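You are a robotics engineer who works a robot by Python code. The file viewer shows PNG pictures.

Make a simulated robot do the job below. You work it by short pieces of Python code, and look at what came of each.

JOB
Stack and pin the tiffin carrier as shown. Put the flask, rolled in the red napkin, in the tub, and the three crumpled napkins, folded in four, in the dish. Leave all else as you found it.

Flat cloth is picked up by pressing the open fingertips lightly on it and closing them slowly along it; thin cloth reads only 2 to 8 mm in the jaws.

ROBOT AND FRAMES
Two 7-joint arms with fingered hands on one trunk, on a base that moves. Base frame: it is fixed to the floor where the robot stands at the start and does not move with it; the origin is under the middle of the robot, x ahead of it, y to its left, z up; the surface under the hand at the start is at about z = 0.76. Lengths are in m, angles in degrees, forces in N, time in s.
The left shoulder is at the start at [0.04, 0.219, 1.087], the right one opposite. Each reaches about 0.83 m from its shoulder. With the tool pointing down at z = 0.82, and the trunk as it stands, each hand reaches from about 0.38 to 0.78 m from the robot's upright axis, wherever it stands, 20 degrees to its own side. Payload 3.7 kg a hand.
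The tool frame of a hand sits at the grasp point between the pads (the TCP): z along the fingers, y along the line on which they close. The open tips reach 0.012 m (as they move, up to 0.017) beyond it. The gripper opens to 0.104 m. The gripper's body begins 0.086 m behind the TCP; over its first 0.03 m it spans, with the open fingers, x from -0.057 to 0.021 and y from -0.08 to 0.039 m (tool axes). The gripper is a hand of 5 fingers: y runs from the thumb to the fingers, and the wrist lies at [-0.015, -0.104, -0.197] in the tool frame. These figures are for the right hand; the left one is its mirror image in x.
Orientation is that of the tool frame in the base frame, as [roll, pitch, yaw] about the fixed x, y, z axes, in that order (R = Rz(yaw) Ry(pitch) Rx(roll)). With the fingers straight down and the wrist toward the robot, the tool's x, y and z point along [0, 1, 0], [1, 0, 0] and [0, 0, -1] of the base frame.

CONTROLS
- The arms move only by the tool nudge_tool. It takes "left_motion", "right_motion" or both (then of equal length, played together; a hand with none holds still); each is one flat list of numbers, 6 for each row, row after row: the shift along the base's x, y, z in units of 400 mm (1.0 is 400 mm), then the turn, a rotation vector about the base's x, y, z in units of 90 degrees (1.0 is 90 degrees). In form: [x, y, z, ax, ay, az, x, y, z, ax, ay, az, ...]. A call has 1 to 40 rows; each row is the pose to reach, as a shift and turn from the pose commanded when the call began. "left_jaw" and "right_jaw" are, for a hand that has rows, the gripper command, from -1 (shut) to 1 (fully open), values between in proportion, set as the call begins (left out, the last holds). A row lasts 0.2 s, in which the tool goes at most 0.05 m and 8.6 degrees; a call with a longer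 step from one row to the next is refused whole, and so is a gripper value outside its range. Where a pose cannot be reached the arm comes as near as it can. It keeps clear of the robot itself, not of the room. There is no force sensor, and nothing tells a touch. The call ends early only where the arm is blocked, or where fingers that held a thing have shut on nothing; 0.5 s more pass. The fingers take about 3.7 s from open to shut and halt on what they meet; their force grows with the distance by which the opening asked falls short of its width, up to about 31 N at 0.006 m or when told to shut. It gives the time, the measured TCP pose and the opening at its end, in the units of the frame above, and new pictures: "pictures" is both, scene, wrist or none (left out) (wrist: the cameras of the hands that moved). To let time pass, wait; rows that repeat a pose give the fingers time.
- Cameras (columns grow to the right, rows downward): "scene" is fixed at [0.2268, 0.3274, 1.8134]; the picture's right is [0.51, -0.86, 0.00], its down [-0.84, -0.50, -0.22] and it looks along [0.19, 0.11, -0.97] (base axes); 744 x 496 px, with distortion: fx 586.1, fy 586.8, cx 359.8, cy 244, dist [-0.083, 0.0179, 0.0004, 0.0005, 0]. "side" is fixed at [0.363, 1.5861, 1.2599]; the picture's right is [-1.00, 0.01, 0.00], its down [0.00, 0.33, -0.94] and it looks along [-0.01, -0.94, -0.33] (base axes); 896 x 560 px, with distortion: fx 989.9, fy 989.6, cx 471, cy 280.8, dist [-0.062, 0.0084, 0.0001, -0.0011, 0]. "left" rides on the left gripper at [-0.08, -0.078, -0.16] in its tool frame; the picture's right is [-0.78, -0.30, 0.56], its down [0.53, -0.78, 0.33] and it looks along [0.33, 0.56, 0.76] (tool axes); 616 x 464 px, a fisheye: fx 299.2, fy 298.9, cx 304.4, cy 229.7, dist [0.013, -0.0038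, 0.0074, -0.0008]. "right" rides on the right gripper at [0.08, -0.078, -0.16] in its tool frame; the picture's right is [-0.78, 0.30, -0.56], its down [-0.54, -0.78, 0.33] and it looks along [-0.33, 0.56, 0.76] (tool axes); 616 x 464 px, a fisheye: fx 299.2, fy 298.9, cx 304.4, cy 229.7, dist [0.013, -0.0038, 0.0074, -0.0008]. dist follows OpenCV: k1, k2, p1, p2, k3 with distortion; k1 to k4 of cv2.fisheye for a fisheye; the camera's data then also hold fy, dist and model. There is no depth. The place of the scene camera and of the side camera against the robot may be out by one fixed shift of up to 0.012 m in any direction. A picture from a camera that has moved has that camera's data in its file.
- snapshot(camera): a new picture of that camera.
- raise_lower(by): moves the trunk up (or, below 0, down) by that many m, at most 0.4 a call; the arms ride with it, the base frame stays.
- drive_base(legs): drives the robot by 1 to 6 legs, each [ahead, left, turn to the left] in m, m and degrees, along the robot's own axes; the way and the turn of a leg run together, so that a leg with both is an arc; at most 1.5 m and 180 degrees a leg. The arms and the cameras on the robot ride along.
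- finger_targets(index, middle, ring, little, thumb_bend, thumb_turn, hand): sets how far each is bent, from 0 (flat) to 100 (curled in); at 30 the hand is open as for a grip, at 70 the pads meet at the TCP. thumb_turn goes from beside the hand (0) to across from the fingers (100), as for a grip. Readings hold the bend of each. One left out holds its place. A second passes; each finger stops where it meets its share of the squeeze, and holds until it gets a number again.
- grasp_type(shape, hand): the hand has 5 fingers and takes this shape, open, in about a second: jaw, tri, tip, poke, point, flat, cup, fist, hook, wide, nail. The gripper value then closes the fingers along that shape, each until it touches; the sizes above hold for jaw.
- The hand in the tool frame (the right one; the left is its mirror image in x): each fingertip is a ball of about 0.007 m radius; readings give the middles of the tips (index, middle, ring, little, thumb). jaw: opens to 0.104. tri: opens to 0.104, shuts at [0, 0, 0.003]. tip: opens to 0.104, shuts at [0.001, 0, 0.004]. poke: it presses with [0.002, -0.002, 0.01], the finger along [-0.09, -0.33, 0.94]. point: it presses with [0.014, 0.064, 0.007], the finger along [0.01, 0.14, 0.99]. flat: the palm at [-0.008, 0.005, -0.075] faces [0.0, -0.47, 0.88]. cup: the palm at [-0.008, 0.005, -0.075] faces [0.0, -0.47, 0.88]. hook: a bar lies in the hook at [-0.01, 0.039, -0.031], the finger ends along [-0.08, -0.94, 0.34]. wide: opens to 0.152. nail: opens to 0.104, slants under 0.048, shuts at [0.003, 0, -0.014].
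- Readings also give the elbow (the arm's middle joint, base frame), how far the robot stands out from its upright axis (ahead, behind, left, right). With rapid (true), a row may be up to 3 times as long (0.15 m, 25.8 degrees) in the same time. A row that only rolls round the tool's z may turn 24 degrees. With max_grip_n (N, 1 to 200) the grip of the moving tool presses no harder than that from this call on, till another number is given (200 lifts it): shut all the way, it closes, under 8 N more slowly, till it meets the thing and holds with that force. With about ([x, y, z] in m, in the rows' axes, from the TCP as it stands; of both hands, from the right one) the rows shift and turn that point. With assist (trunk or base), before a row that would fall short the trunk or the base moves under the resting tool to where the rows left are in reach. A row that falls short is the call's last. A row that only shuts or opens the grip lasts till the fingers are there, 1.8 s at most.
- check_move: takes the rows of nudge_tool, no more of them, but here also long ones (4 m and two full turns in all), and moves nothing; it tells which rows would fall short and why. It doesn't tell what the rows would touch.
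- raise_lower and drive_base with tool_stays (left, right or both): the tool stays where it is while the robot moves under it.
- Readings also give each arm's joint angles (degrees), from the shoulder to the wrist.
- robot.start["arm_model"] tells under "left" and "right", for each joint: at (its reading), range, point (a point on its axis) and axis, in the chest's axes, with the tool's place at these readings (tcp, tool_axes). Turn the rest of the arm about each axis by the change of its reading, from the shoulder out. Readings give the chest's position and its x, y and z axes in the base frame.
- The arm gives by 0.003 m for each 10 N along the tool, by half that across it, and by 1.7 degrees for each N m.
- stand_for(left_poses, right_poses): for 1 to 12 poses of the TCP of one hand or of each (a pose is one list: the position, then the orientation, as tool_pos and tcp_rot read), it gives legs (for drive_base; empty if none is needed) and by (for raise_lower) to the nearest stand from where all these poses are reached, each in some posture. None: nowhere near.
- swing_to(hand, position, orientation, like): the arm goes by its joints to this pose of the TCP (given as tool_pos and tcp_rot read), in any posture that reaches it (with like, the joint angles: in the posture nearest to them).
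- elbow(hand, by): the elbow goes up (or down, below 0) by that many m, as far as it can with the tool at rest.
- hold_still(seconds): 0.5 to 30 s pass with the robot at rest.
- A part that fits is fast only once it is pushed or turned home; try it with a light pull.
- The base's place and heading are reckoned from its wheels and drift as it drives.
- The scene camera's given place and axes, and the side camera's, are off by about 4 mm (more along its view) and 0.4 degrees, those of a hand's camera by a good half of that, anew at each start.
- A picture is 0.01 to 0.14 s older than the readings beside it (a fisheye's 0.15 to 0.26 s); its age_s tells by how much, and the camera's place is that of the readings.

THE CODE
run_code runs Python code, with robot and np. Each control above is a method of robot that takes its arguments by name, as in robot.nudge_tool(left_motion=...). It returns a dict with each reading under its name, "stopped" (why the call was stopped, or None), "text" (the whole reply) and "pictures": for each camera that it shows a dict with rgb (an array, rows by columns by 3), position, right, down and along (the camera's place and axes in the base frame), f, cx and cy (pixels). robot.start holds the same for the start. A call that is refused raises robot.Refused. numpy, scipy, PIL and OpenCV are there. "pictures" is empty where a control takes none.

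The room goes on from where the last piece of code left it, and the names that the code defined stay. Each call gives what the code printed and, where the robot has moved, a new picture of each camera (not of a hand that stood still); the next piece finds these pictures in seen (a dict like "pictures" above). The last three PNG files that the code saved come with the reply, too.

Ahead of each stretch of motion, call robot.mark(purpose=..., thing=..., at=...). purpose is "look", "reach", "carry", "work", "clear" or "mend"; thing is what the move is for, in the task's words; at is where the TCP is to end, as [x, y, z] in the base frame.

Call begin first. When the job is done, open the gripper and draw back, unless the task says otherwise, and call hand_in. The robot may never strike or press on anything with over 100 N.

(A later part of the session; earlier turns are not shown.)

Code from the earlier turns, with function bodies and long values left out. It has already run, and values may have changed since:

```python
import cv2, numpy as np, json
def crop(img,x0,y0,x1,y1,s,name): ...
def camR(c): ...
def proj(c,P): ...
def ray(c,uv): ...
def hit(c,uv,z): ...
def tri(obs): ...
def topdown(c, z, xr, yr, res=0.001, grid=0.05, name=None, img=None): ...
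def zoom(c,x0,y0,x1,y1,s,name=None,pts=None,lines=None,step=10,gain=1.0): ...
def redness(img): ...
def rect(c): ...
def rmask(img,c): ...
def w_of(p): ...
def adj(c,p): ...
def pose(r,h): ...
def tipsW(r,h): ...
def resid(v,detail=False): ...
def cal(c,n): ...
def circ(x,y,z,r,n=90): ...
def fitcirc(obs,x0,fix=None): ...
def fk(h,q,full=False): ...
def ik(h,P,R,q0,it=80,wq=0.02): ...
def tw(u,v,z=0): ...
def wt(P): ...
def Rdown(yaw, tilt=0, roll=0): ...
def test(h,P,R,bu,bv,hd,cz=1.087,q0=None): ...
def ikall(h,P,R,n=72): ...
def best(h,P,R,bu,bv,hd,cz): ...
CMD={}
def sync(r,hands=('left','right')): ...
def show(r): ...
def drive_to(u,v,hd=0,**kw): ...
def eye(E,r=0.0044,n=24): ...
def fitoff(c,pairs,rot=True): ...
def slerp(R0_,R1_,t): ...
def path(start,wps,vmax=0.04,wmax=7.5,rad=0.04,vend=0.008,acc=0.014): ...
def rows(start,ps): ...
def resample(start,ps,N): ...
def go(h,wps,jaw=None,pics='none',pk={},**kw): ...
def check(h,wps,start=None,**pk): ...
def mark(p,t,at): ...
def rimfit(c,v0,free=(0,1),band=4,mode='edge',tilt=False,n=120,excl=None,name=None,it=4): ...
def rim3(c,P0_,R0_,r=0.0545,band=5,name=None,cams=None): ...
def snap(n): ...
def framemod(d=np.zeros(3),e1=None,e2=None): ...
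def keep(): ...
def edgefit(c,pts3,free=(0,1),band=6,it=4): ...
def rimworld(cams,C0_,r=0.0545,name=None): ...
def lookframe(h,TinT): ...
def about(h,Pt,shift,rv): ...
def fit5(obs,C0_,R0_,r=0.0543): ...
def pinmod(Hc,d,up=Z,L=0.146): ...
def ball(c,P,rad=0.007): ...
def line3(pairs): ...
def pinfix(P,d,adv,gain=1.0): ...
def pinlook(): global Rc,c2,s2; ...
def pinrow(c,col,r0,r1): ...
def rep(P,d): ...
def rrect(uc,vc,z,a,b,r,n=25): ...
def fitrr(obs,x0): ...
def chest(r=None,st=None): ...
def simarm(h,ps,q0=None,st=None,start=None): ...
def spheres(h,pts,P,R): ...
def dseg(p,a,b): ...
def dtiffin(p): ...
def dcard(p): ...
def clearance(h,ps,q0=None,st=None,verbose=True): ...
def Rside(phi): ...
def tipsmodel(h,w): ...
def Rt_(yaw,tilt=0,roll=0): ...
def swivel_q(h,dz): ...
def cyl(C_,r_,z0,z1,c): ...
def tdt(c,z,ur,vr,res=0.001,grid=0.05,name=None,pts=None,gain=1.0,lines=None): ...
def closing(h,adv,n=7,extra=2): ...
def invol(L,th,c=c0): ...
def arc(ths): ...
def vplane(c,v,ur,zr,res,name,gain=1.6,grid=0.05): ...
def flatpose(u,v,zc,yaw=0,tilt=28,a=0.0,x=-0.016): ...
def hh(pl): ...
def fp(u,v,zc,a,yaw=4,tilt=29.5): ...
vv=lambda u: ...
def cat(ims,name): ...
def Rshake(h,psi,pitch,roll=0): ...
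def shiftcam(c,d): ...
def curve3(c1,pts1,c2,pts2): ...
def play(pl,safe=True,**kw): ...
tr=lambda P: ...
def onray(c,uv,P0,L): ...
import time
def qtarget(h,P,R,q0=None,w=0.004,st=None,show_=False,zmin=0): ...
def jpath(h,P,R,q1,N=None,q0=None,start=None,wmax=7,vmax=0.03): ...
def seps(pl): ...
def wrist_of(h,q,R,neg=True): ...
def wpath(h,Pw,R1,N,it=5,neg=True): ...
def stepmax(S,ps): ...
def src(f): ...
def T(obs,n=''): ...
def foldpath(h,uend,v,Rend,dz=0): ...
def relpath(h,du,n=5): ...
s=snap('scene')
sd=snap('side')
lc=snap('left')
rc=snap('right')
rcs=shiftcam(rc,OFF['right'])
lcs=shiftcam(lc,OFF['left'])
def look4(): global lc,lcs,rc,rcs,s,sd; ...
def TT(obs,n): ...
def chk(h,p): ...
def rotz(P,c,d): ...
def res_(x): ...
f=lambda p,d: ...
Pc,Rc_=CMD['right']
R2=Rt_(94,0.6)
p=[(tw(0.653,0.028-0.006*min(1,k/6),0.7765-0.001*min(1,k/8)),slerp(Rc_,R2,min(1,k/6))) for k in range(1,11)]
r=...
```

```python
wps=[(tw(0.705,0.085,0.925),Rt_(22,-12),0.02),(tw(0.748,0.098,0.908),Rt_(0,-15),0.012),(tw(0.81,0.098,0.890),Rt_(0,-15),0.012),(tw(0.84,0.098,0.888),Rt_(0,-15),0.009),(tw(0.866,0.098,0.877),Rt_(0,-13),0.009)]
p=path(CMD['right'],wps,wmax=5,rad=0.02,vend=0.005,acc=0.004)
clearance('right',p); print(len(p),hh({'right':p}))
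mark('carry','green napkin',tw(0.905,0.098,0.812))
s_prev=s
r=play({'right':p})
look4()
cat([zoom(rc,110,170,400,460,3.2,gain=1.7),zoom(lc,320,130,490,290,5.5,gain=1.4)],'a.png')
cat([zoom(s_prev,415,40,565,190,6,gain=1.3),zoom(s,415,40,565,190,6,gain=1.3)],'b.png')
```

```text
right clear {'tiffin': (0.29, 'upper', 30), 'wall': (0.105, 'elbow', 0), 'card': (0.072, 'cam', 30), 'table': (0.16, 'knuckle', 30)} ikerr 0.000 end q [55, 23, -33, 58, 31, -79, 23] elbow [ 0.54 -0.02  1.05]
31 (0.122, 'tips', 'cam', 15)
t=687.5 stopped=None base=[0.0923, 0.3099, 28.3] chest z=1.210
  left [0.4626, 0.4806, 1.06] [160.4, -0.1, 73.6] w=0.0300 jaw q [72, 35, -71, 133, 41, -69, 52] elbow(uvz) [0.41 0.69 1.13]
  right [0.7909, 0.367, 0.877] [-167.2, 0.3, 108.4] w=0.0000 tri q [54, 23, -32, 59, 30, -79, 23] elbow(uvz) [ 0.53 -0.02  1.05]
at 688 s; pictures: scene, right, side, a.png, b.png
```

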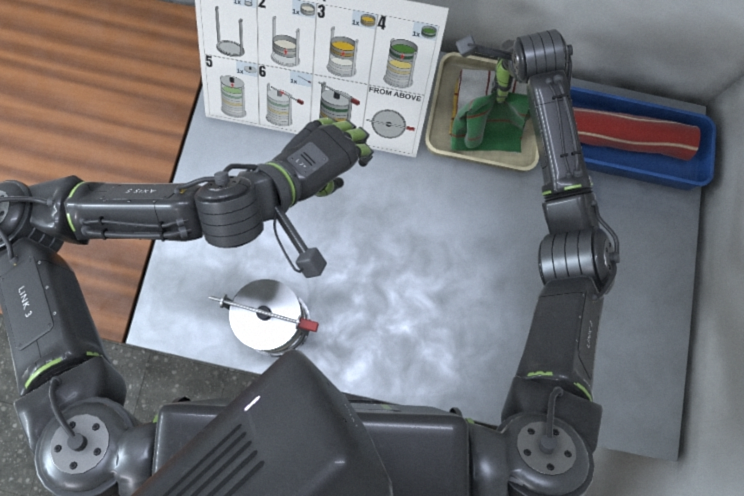

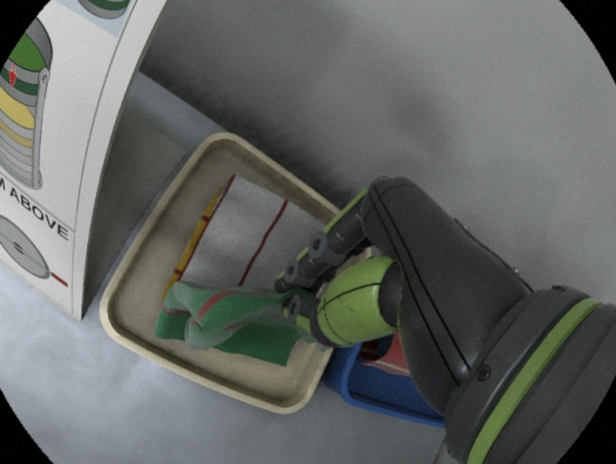

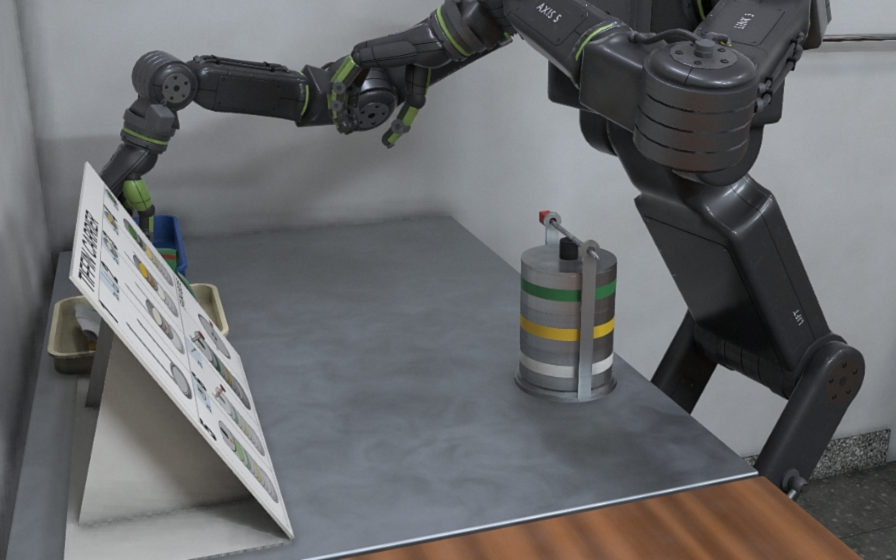

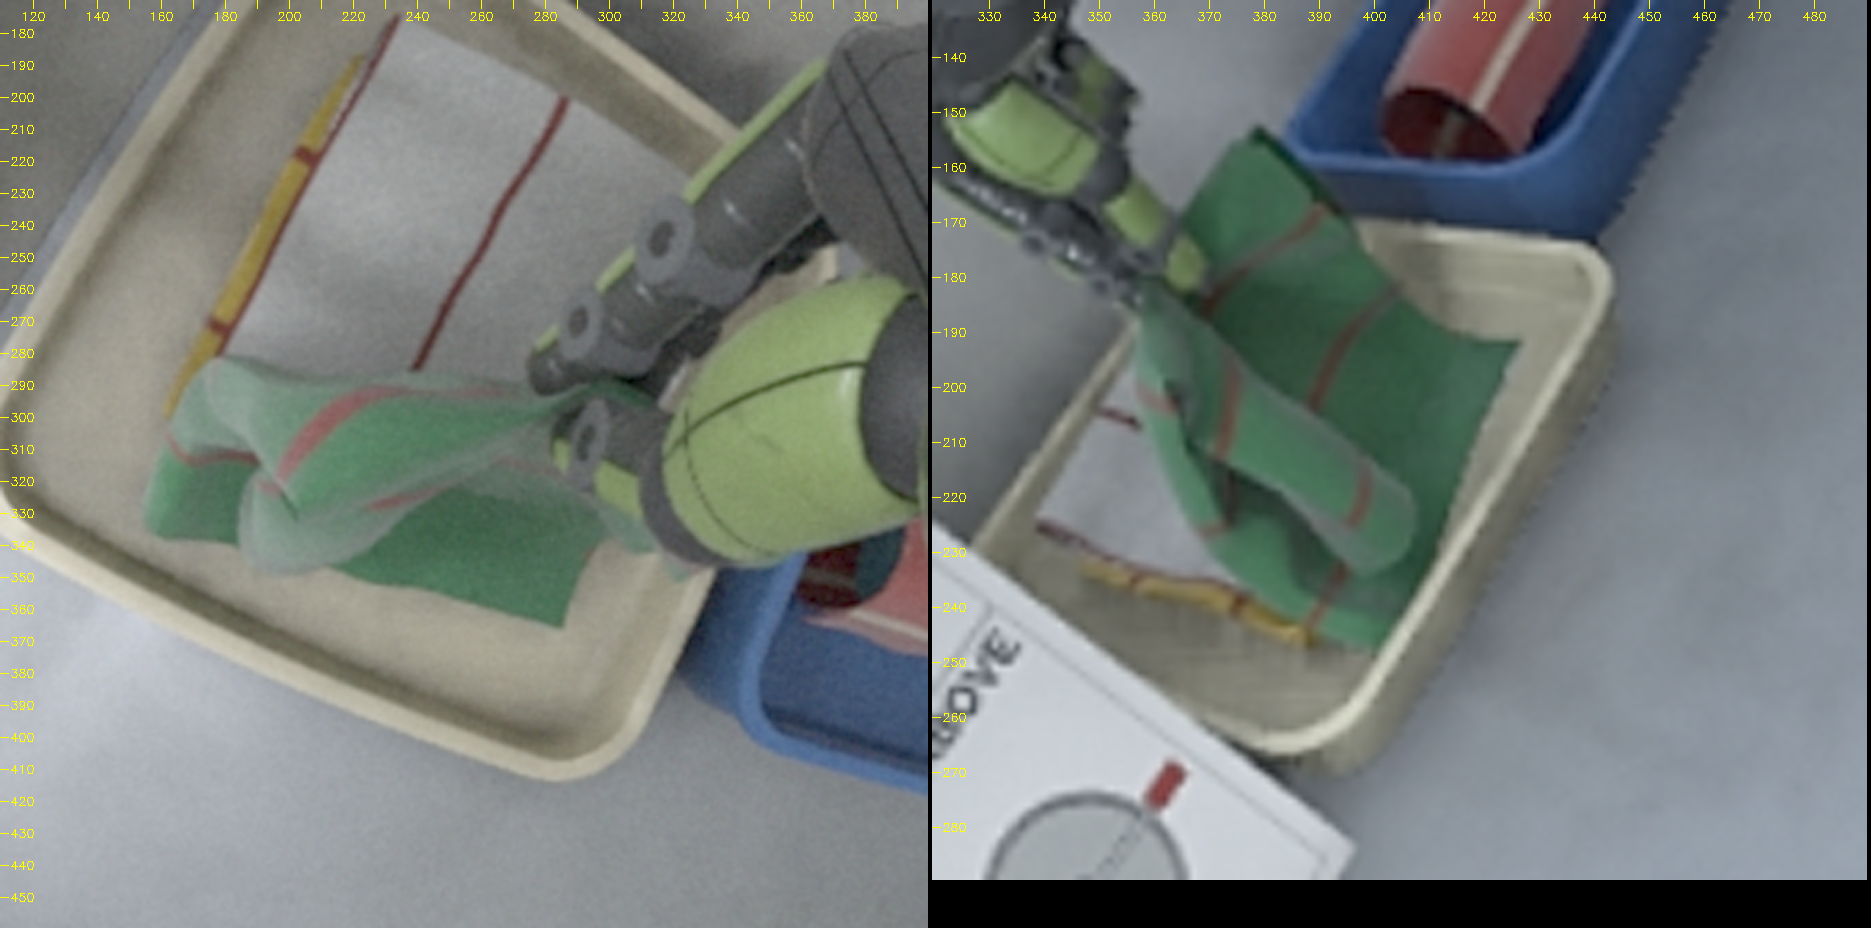

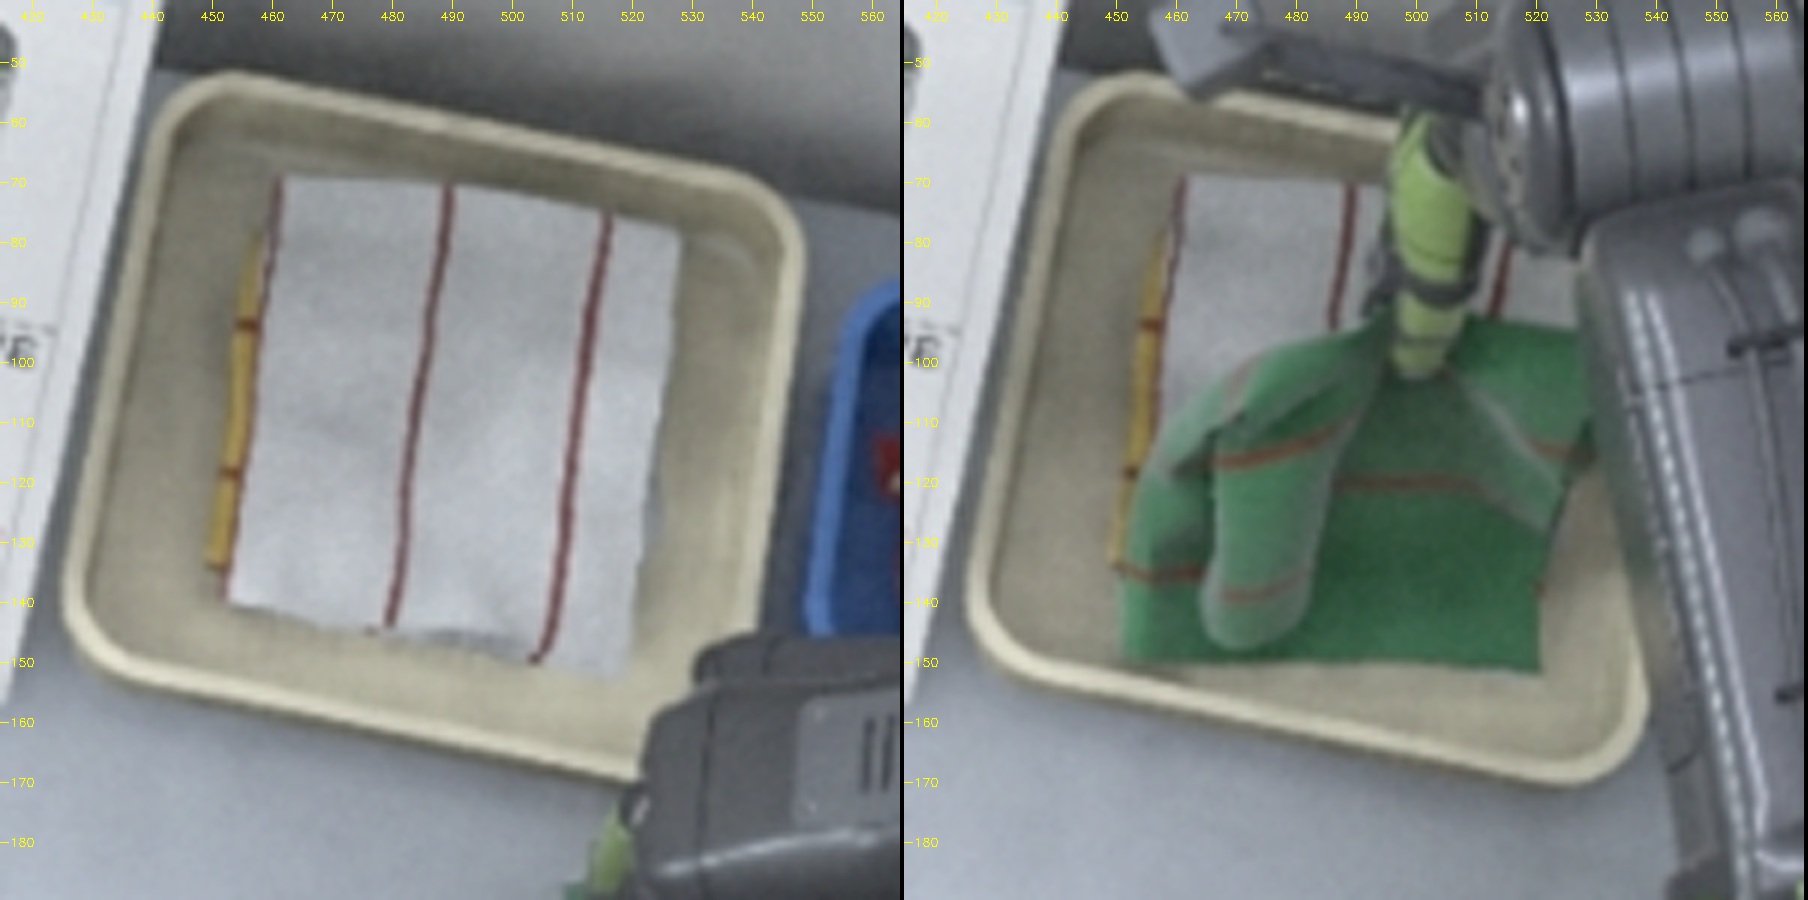

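```python
zoom(lc,345,145,435,255,9,gain=1.7,name='a.png')
zoom(rc,145,265,325,385,7,gain=2.0,name='b.png')
zoom(s,440,85,535,160,12,gain=1.7,name='c.png')
T([(s,(473,147)),(lcs,(402,232)),(rcs,(198,348))],'tube end')
T([(s,(467,139)),(lcs,(395,225))],'tube s1 left')
T([(s,(482,137)),(lcs,(398,212))],'tube s1 right')
T([(s,(467,117)),(lcs,(371,213))],'tube s2 left')
T([(s,(488,112)),(lcs,(374,193))],'tube s2 right')
T([(s,(451,149)),(lcs,(401,248)),(rcs,(157,336))],'bottom left')
T([(s,(520,152)),(lcs,(426,192)),(rcs,(285,366))],'bottom right')
T([(s,(450,134)),(lcs,(388,244)),(rcs,(161,306))],'bottom s5')
T([(lcs,(379,152)),(rcs,(322,352))],'apex right')
```

```text
tube end [0.789  0.1192 0.7841] [[-2.1, -1.0], [3.4, -3.9], [-3.9, -4.7]]
tube s1 left [0.7892 0.1321 0.8118] [[-0.2, -0.3], [0.3, -0.1]]
tube s1 right [0.7985 0.1057 0.8133] [[-0.3, -0.4], [0.5, -0.2]]
tube s2 left [0.811  0.1436 0.8554] [[-0.3, -0.3], [0.4, -0.2]]
tube s2 right [0.8232 0.1089 0.8654] [[-0.1, -0.1], [0.1, -0.1]]
bottom left [0.7787 0.1536 0.7763] [[0.6, -0.1], [1.0, -1.0], [-3.2, -2.5]]
bottom right [0.8042 0.0214 0.7698] [[0.6, -0.3], [-0.0, 0.1], [-1.0, 0.2]]
bottom s5 [0.8041 0.1609 0.785 ] [[0.7, 0.3], [-0.3, 0.2], [-1.0, -0.5]]
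apex right [0.8265 0.06   0.9004] [[-1.9, 7.2], [17.8, 11.5]]
at 688 s; pictures: a.png, b.png, c.png
```

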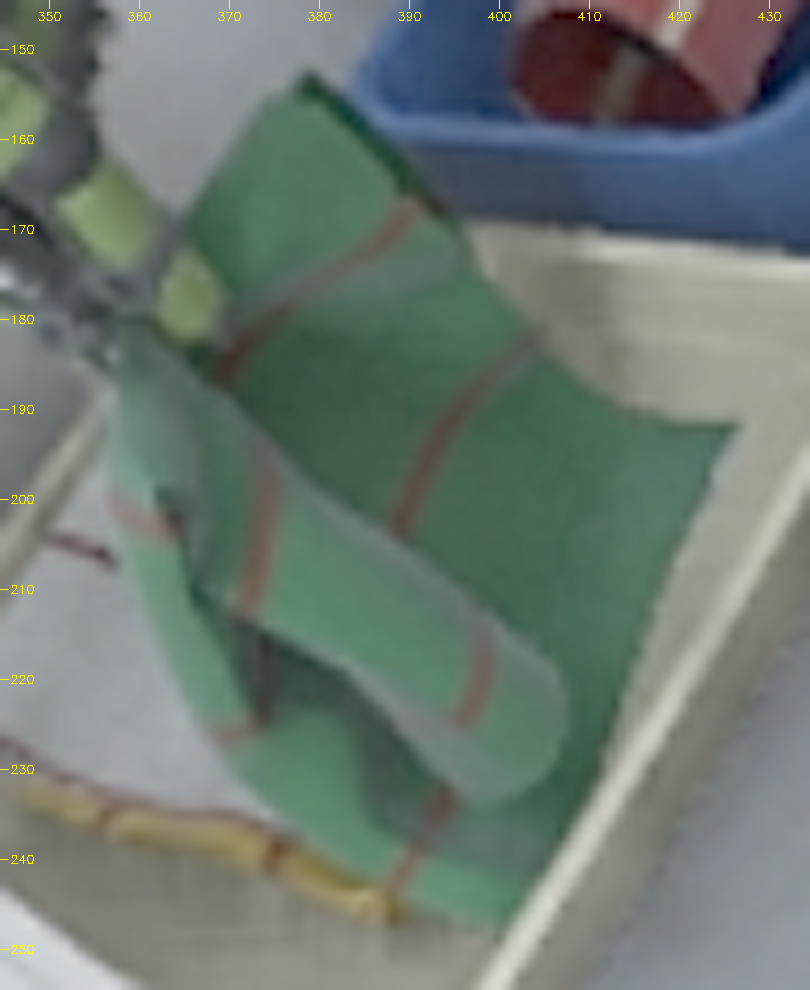

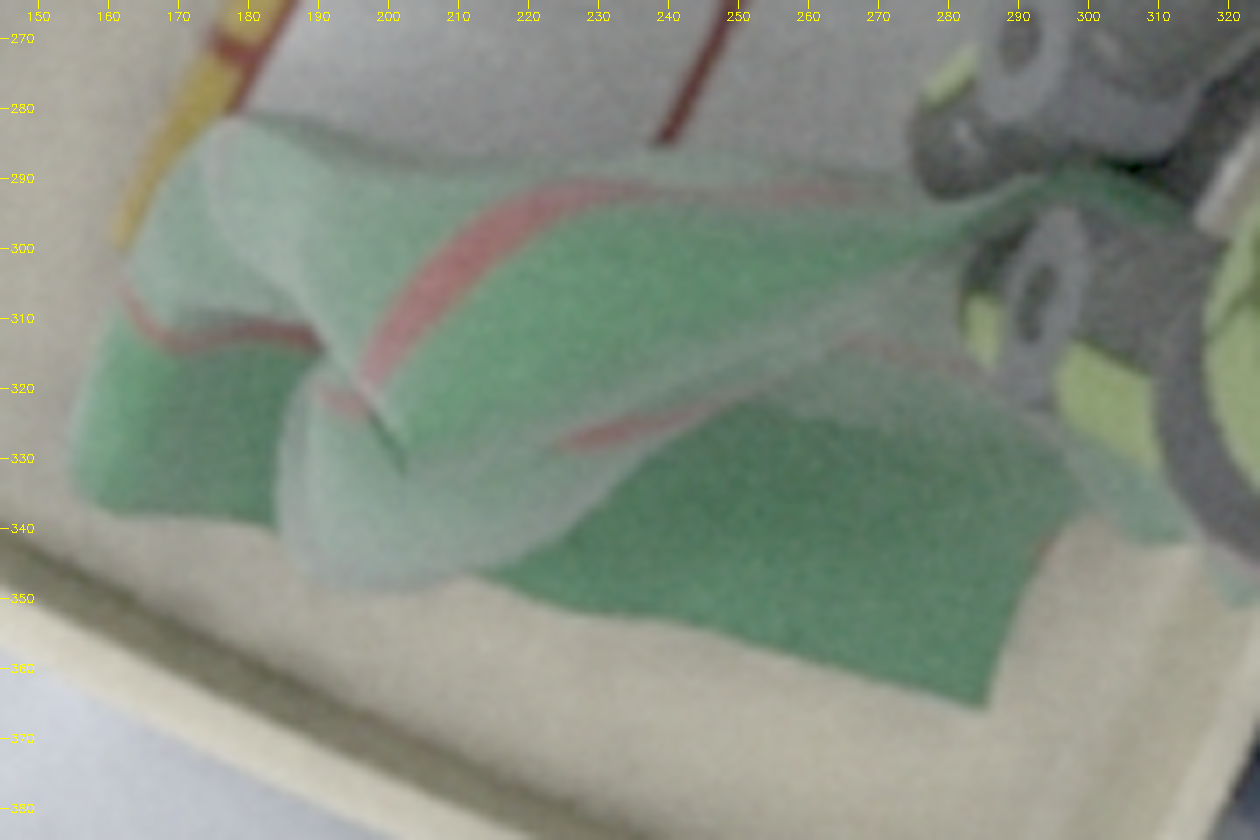

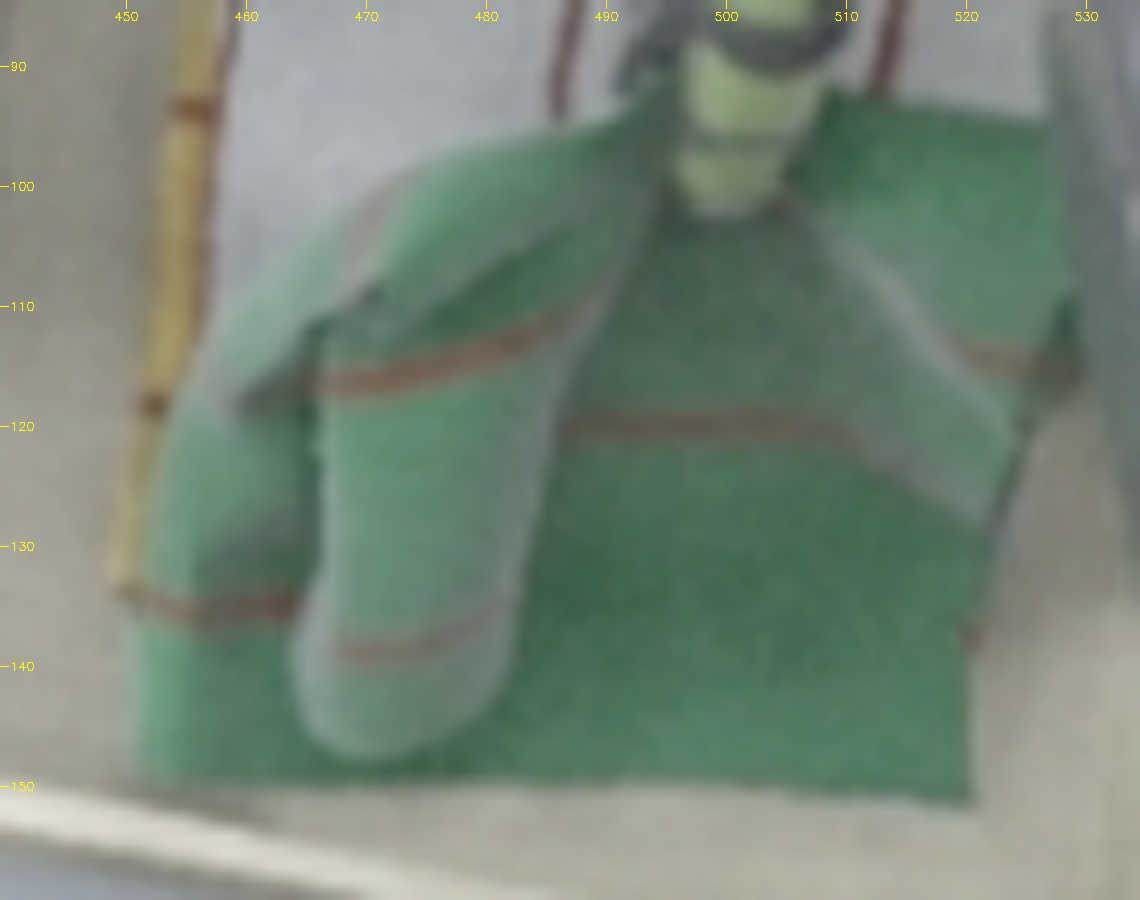

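```python
p=path(CMD['right'],[(tw(0.898,0.098,0.857),Rt_(-4,-11)),(tw(0.913,0.098,0.828),Rt_(-5,-7))],vmax=0.01,vend=0.004,acc=0.004,rad=0.025)
clearance('right',p)
r=play({'right':p})
look4()
cat([zoom(rc,90,170,400,464,3.2,gain=1.8),zoom(lc,325,150,450,270,7.5,gain=1.5)],'a.png')
zoom(s,430,50,550,175,8,gain=1.5,name='b.png')
```

```text
right clear {'tiffin': (0.275, 'upper', 7), 'wall': (0.273, 'elbow', 0), 'card': (0.021, 'cam', 7), 'table': (0.114, 'knuckle', 7)} ikerr 0.000 end q [58, 16, -34, 38, 25, -61, 24] elbow [0.55 0.02 1.06]
t=689.6 stopped=None base=[0.0923, 0.3099, 28.3] chest z=1.209
  left [0.4626, 0.4807, 1.06] [160.4, -0.1, 73.6] w=0.0300 jaw q [72, 35, -71, 133, 41, -69, 52] elbow(uvz) [0.41 0.69 1.13]
  right [0.8358, 0.3808, 0.8277] [-172.9, -0.1, 103.3] w=0.0000 tri q [58, 16, -34, 38, 25, -61, 24] elbow(uvz) [0.55 0.02 1.06]
at 690 s; pictures: scene, right, side, a.png, b.png
```

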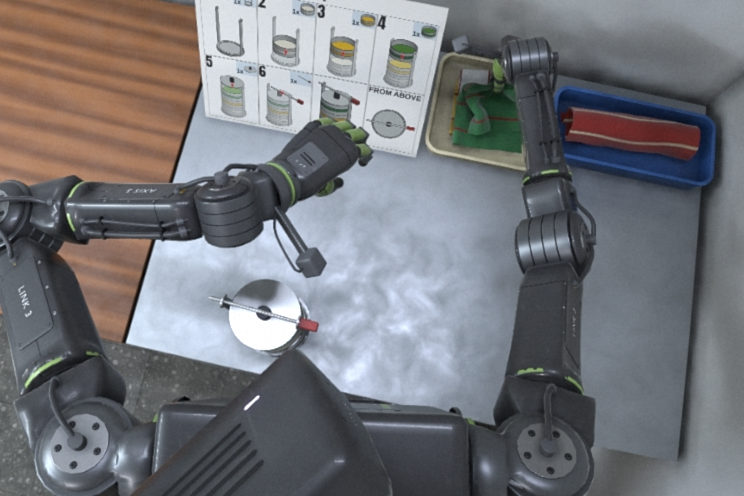

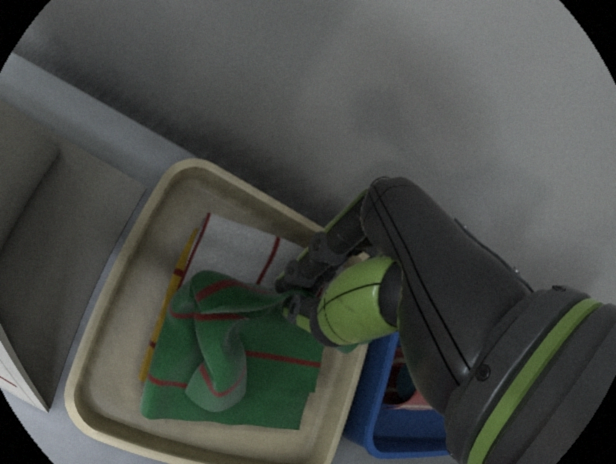

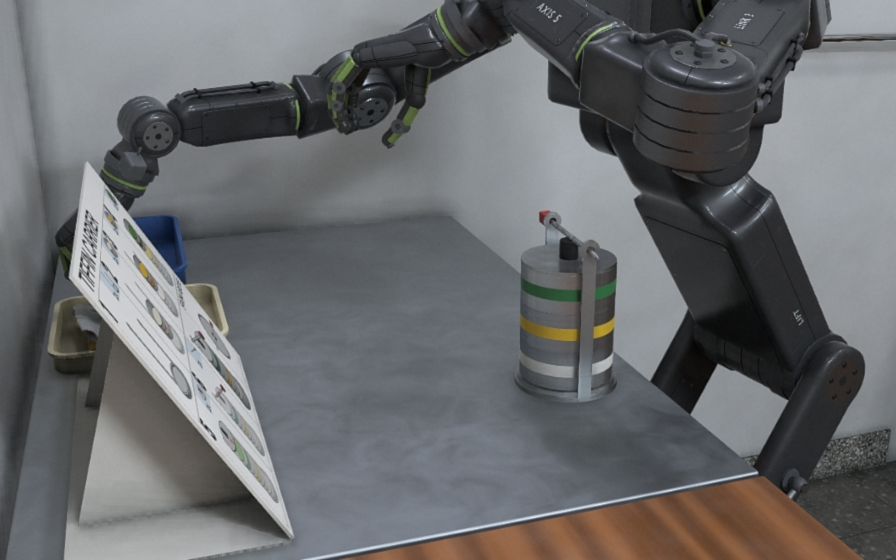

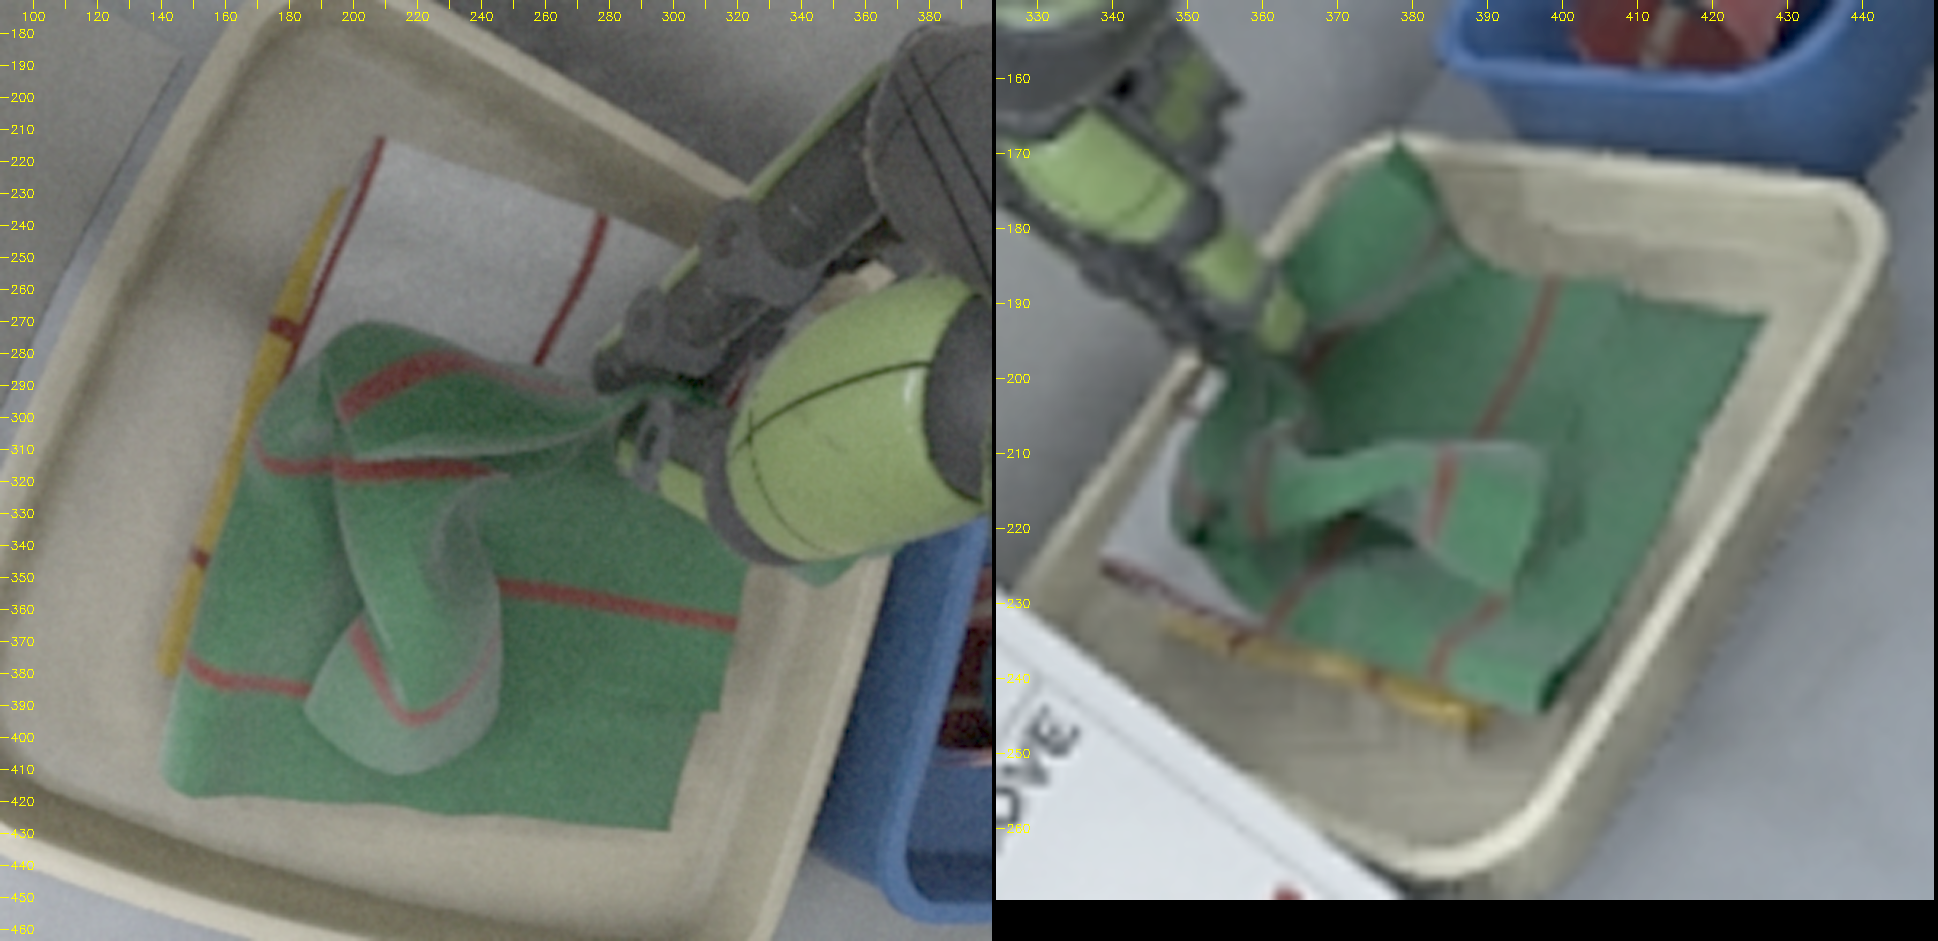

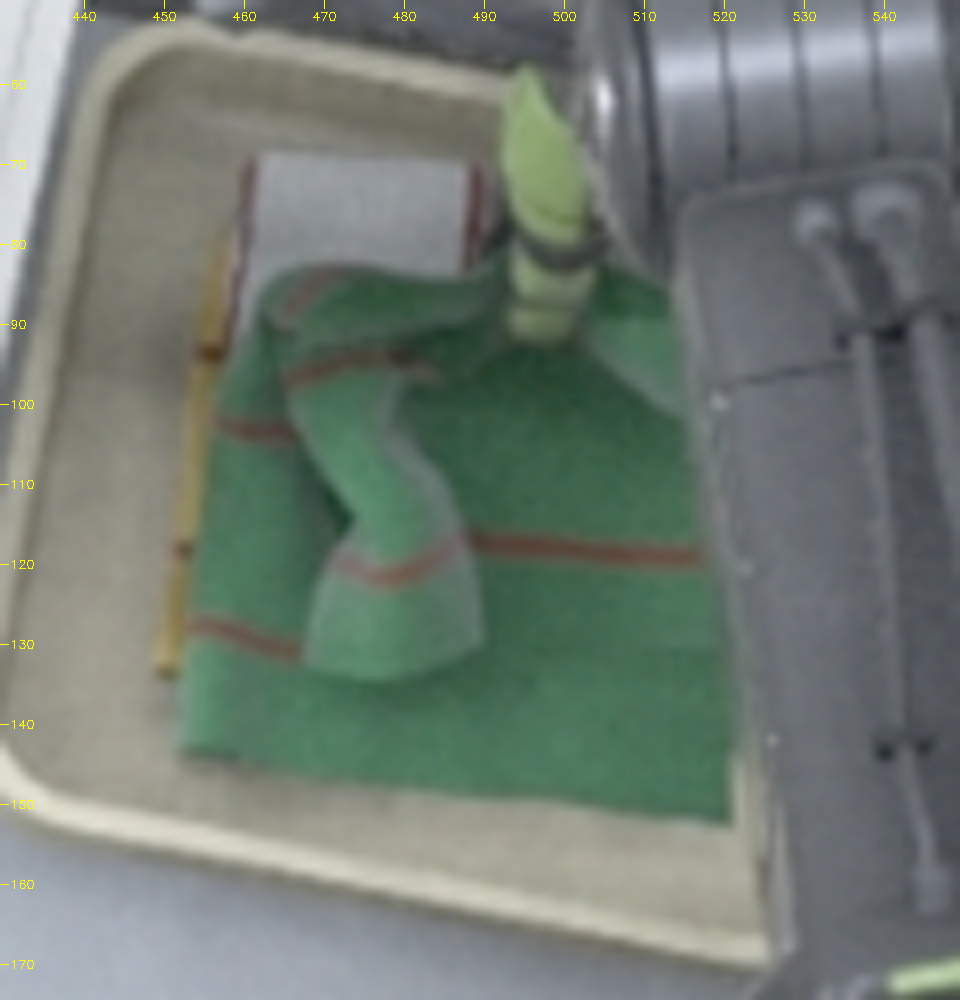

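```python
mark('carry','green napkin',tw(0.917,0.098,0.816))
r=go('right',[(tw(0.917,0.098,0.816),Rt_(-3,-3))],pk=dict(vmax=0.005,vend=0.003))
p=path(CMD['right'],[(tw(0.927,0.098,0.817),Rt_(0,8))],vmax=0.003,wmax=2.2,vend=0.002,acc=0.002)
p+=path(p[-1],[(tw(0.940,0.098,0.821),Rt_(2,16),0.004),(tw(0.937,0.098,0.85),Rt_(3,16),0.01),(tw(0.88,0.07,0.895),Rt_(20,10),0.018)],wmax=3,rad=0.008,vend=0.006,acc=0.004)
print(len(p),clearance('right',p,verbose=False)[0])
mark('clear','green napkin',tw(0.88,0.07,0.895))
r=play({'right':p},jaw={'right':0.028/0.052-1})
time.sleep(1)
look4()
cat([zoom(rc,60,170,370,464,3.2,gain=1.8),zoom(lc,325,150,450,270,7.5,gain=1.5)],'a.png')
cat([zoom(s,430,50,550,175,8,gain=1.5),zoom(sd,40,270,130,380,8,gain=1.7)],'b.png')
```

```text
t=690.8 stopped=None base=[0.0923, 0.3099, 28.3] chest z=1.210
  left [0.4626, 0.4806, 1.06] [160.4, -0.1, 73.6] w=0.0300 jaw q [72, 35, -71, 133, 41, -69, 52] elbow(uvz) [0.41 0.69 1.13]
  right [0.8388, 0.3826, 0.8159] [-176.7, 0.0, 105.4] w=0.0000 tri q [55, 17, -34, 40, 24, -56, 24] elbow(uvz) [0.54 0.02 1.05]
20 {'tiffin': (0.274, 'upper', 1), 'wall': (0.18, 'elbow', 19), 'card': (0.026, 'cam', 0), 'table': (0.105, 'knuckle', 0)}
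t=695.1 stopped=None base=[0.0923, 0.3099, 28.3] chest z=1.210
  left [0.4628, 0.48, 1.06] [160.4, -0.1, 73.6] w=0.0300 jaw q [72, 35, -71, 133, 41, -69, 52] elbow(uvz) [0.41 0.69 1.13]
  right [0.8131, 0.3437, 0.8955] [170.0, -0.1, 128.2] w=0.0293 tri q [44, 39, -35, 75, 46, -52, 8] elbow(uvz) [ 0.48 -0.1   1.04]
at 695 s; pictures: scene, right, side, a.png, b.png
```

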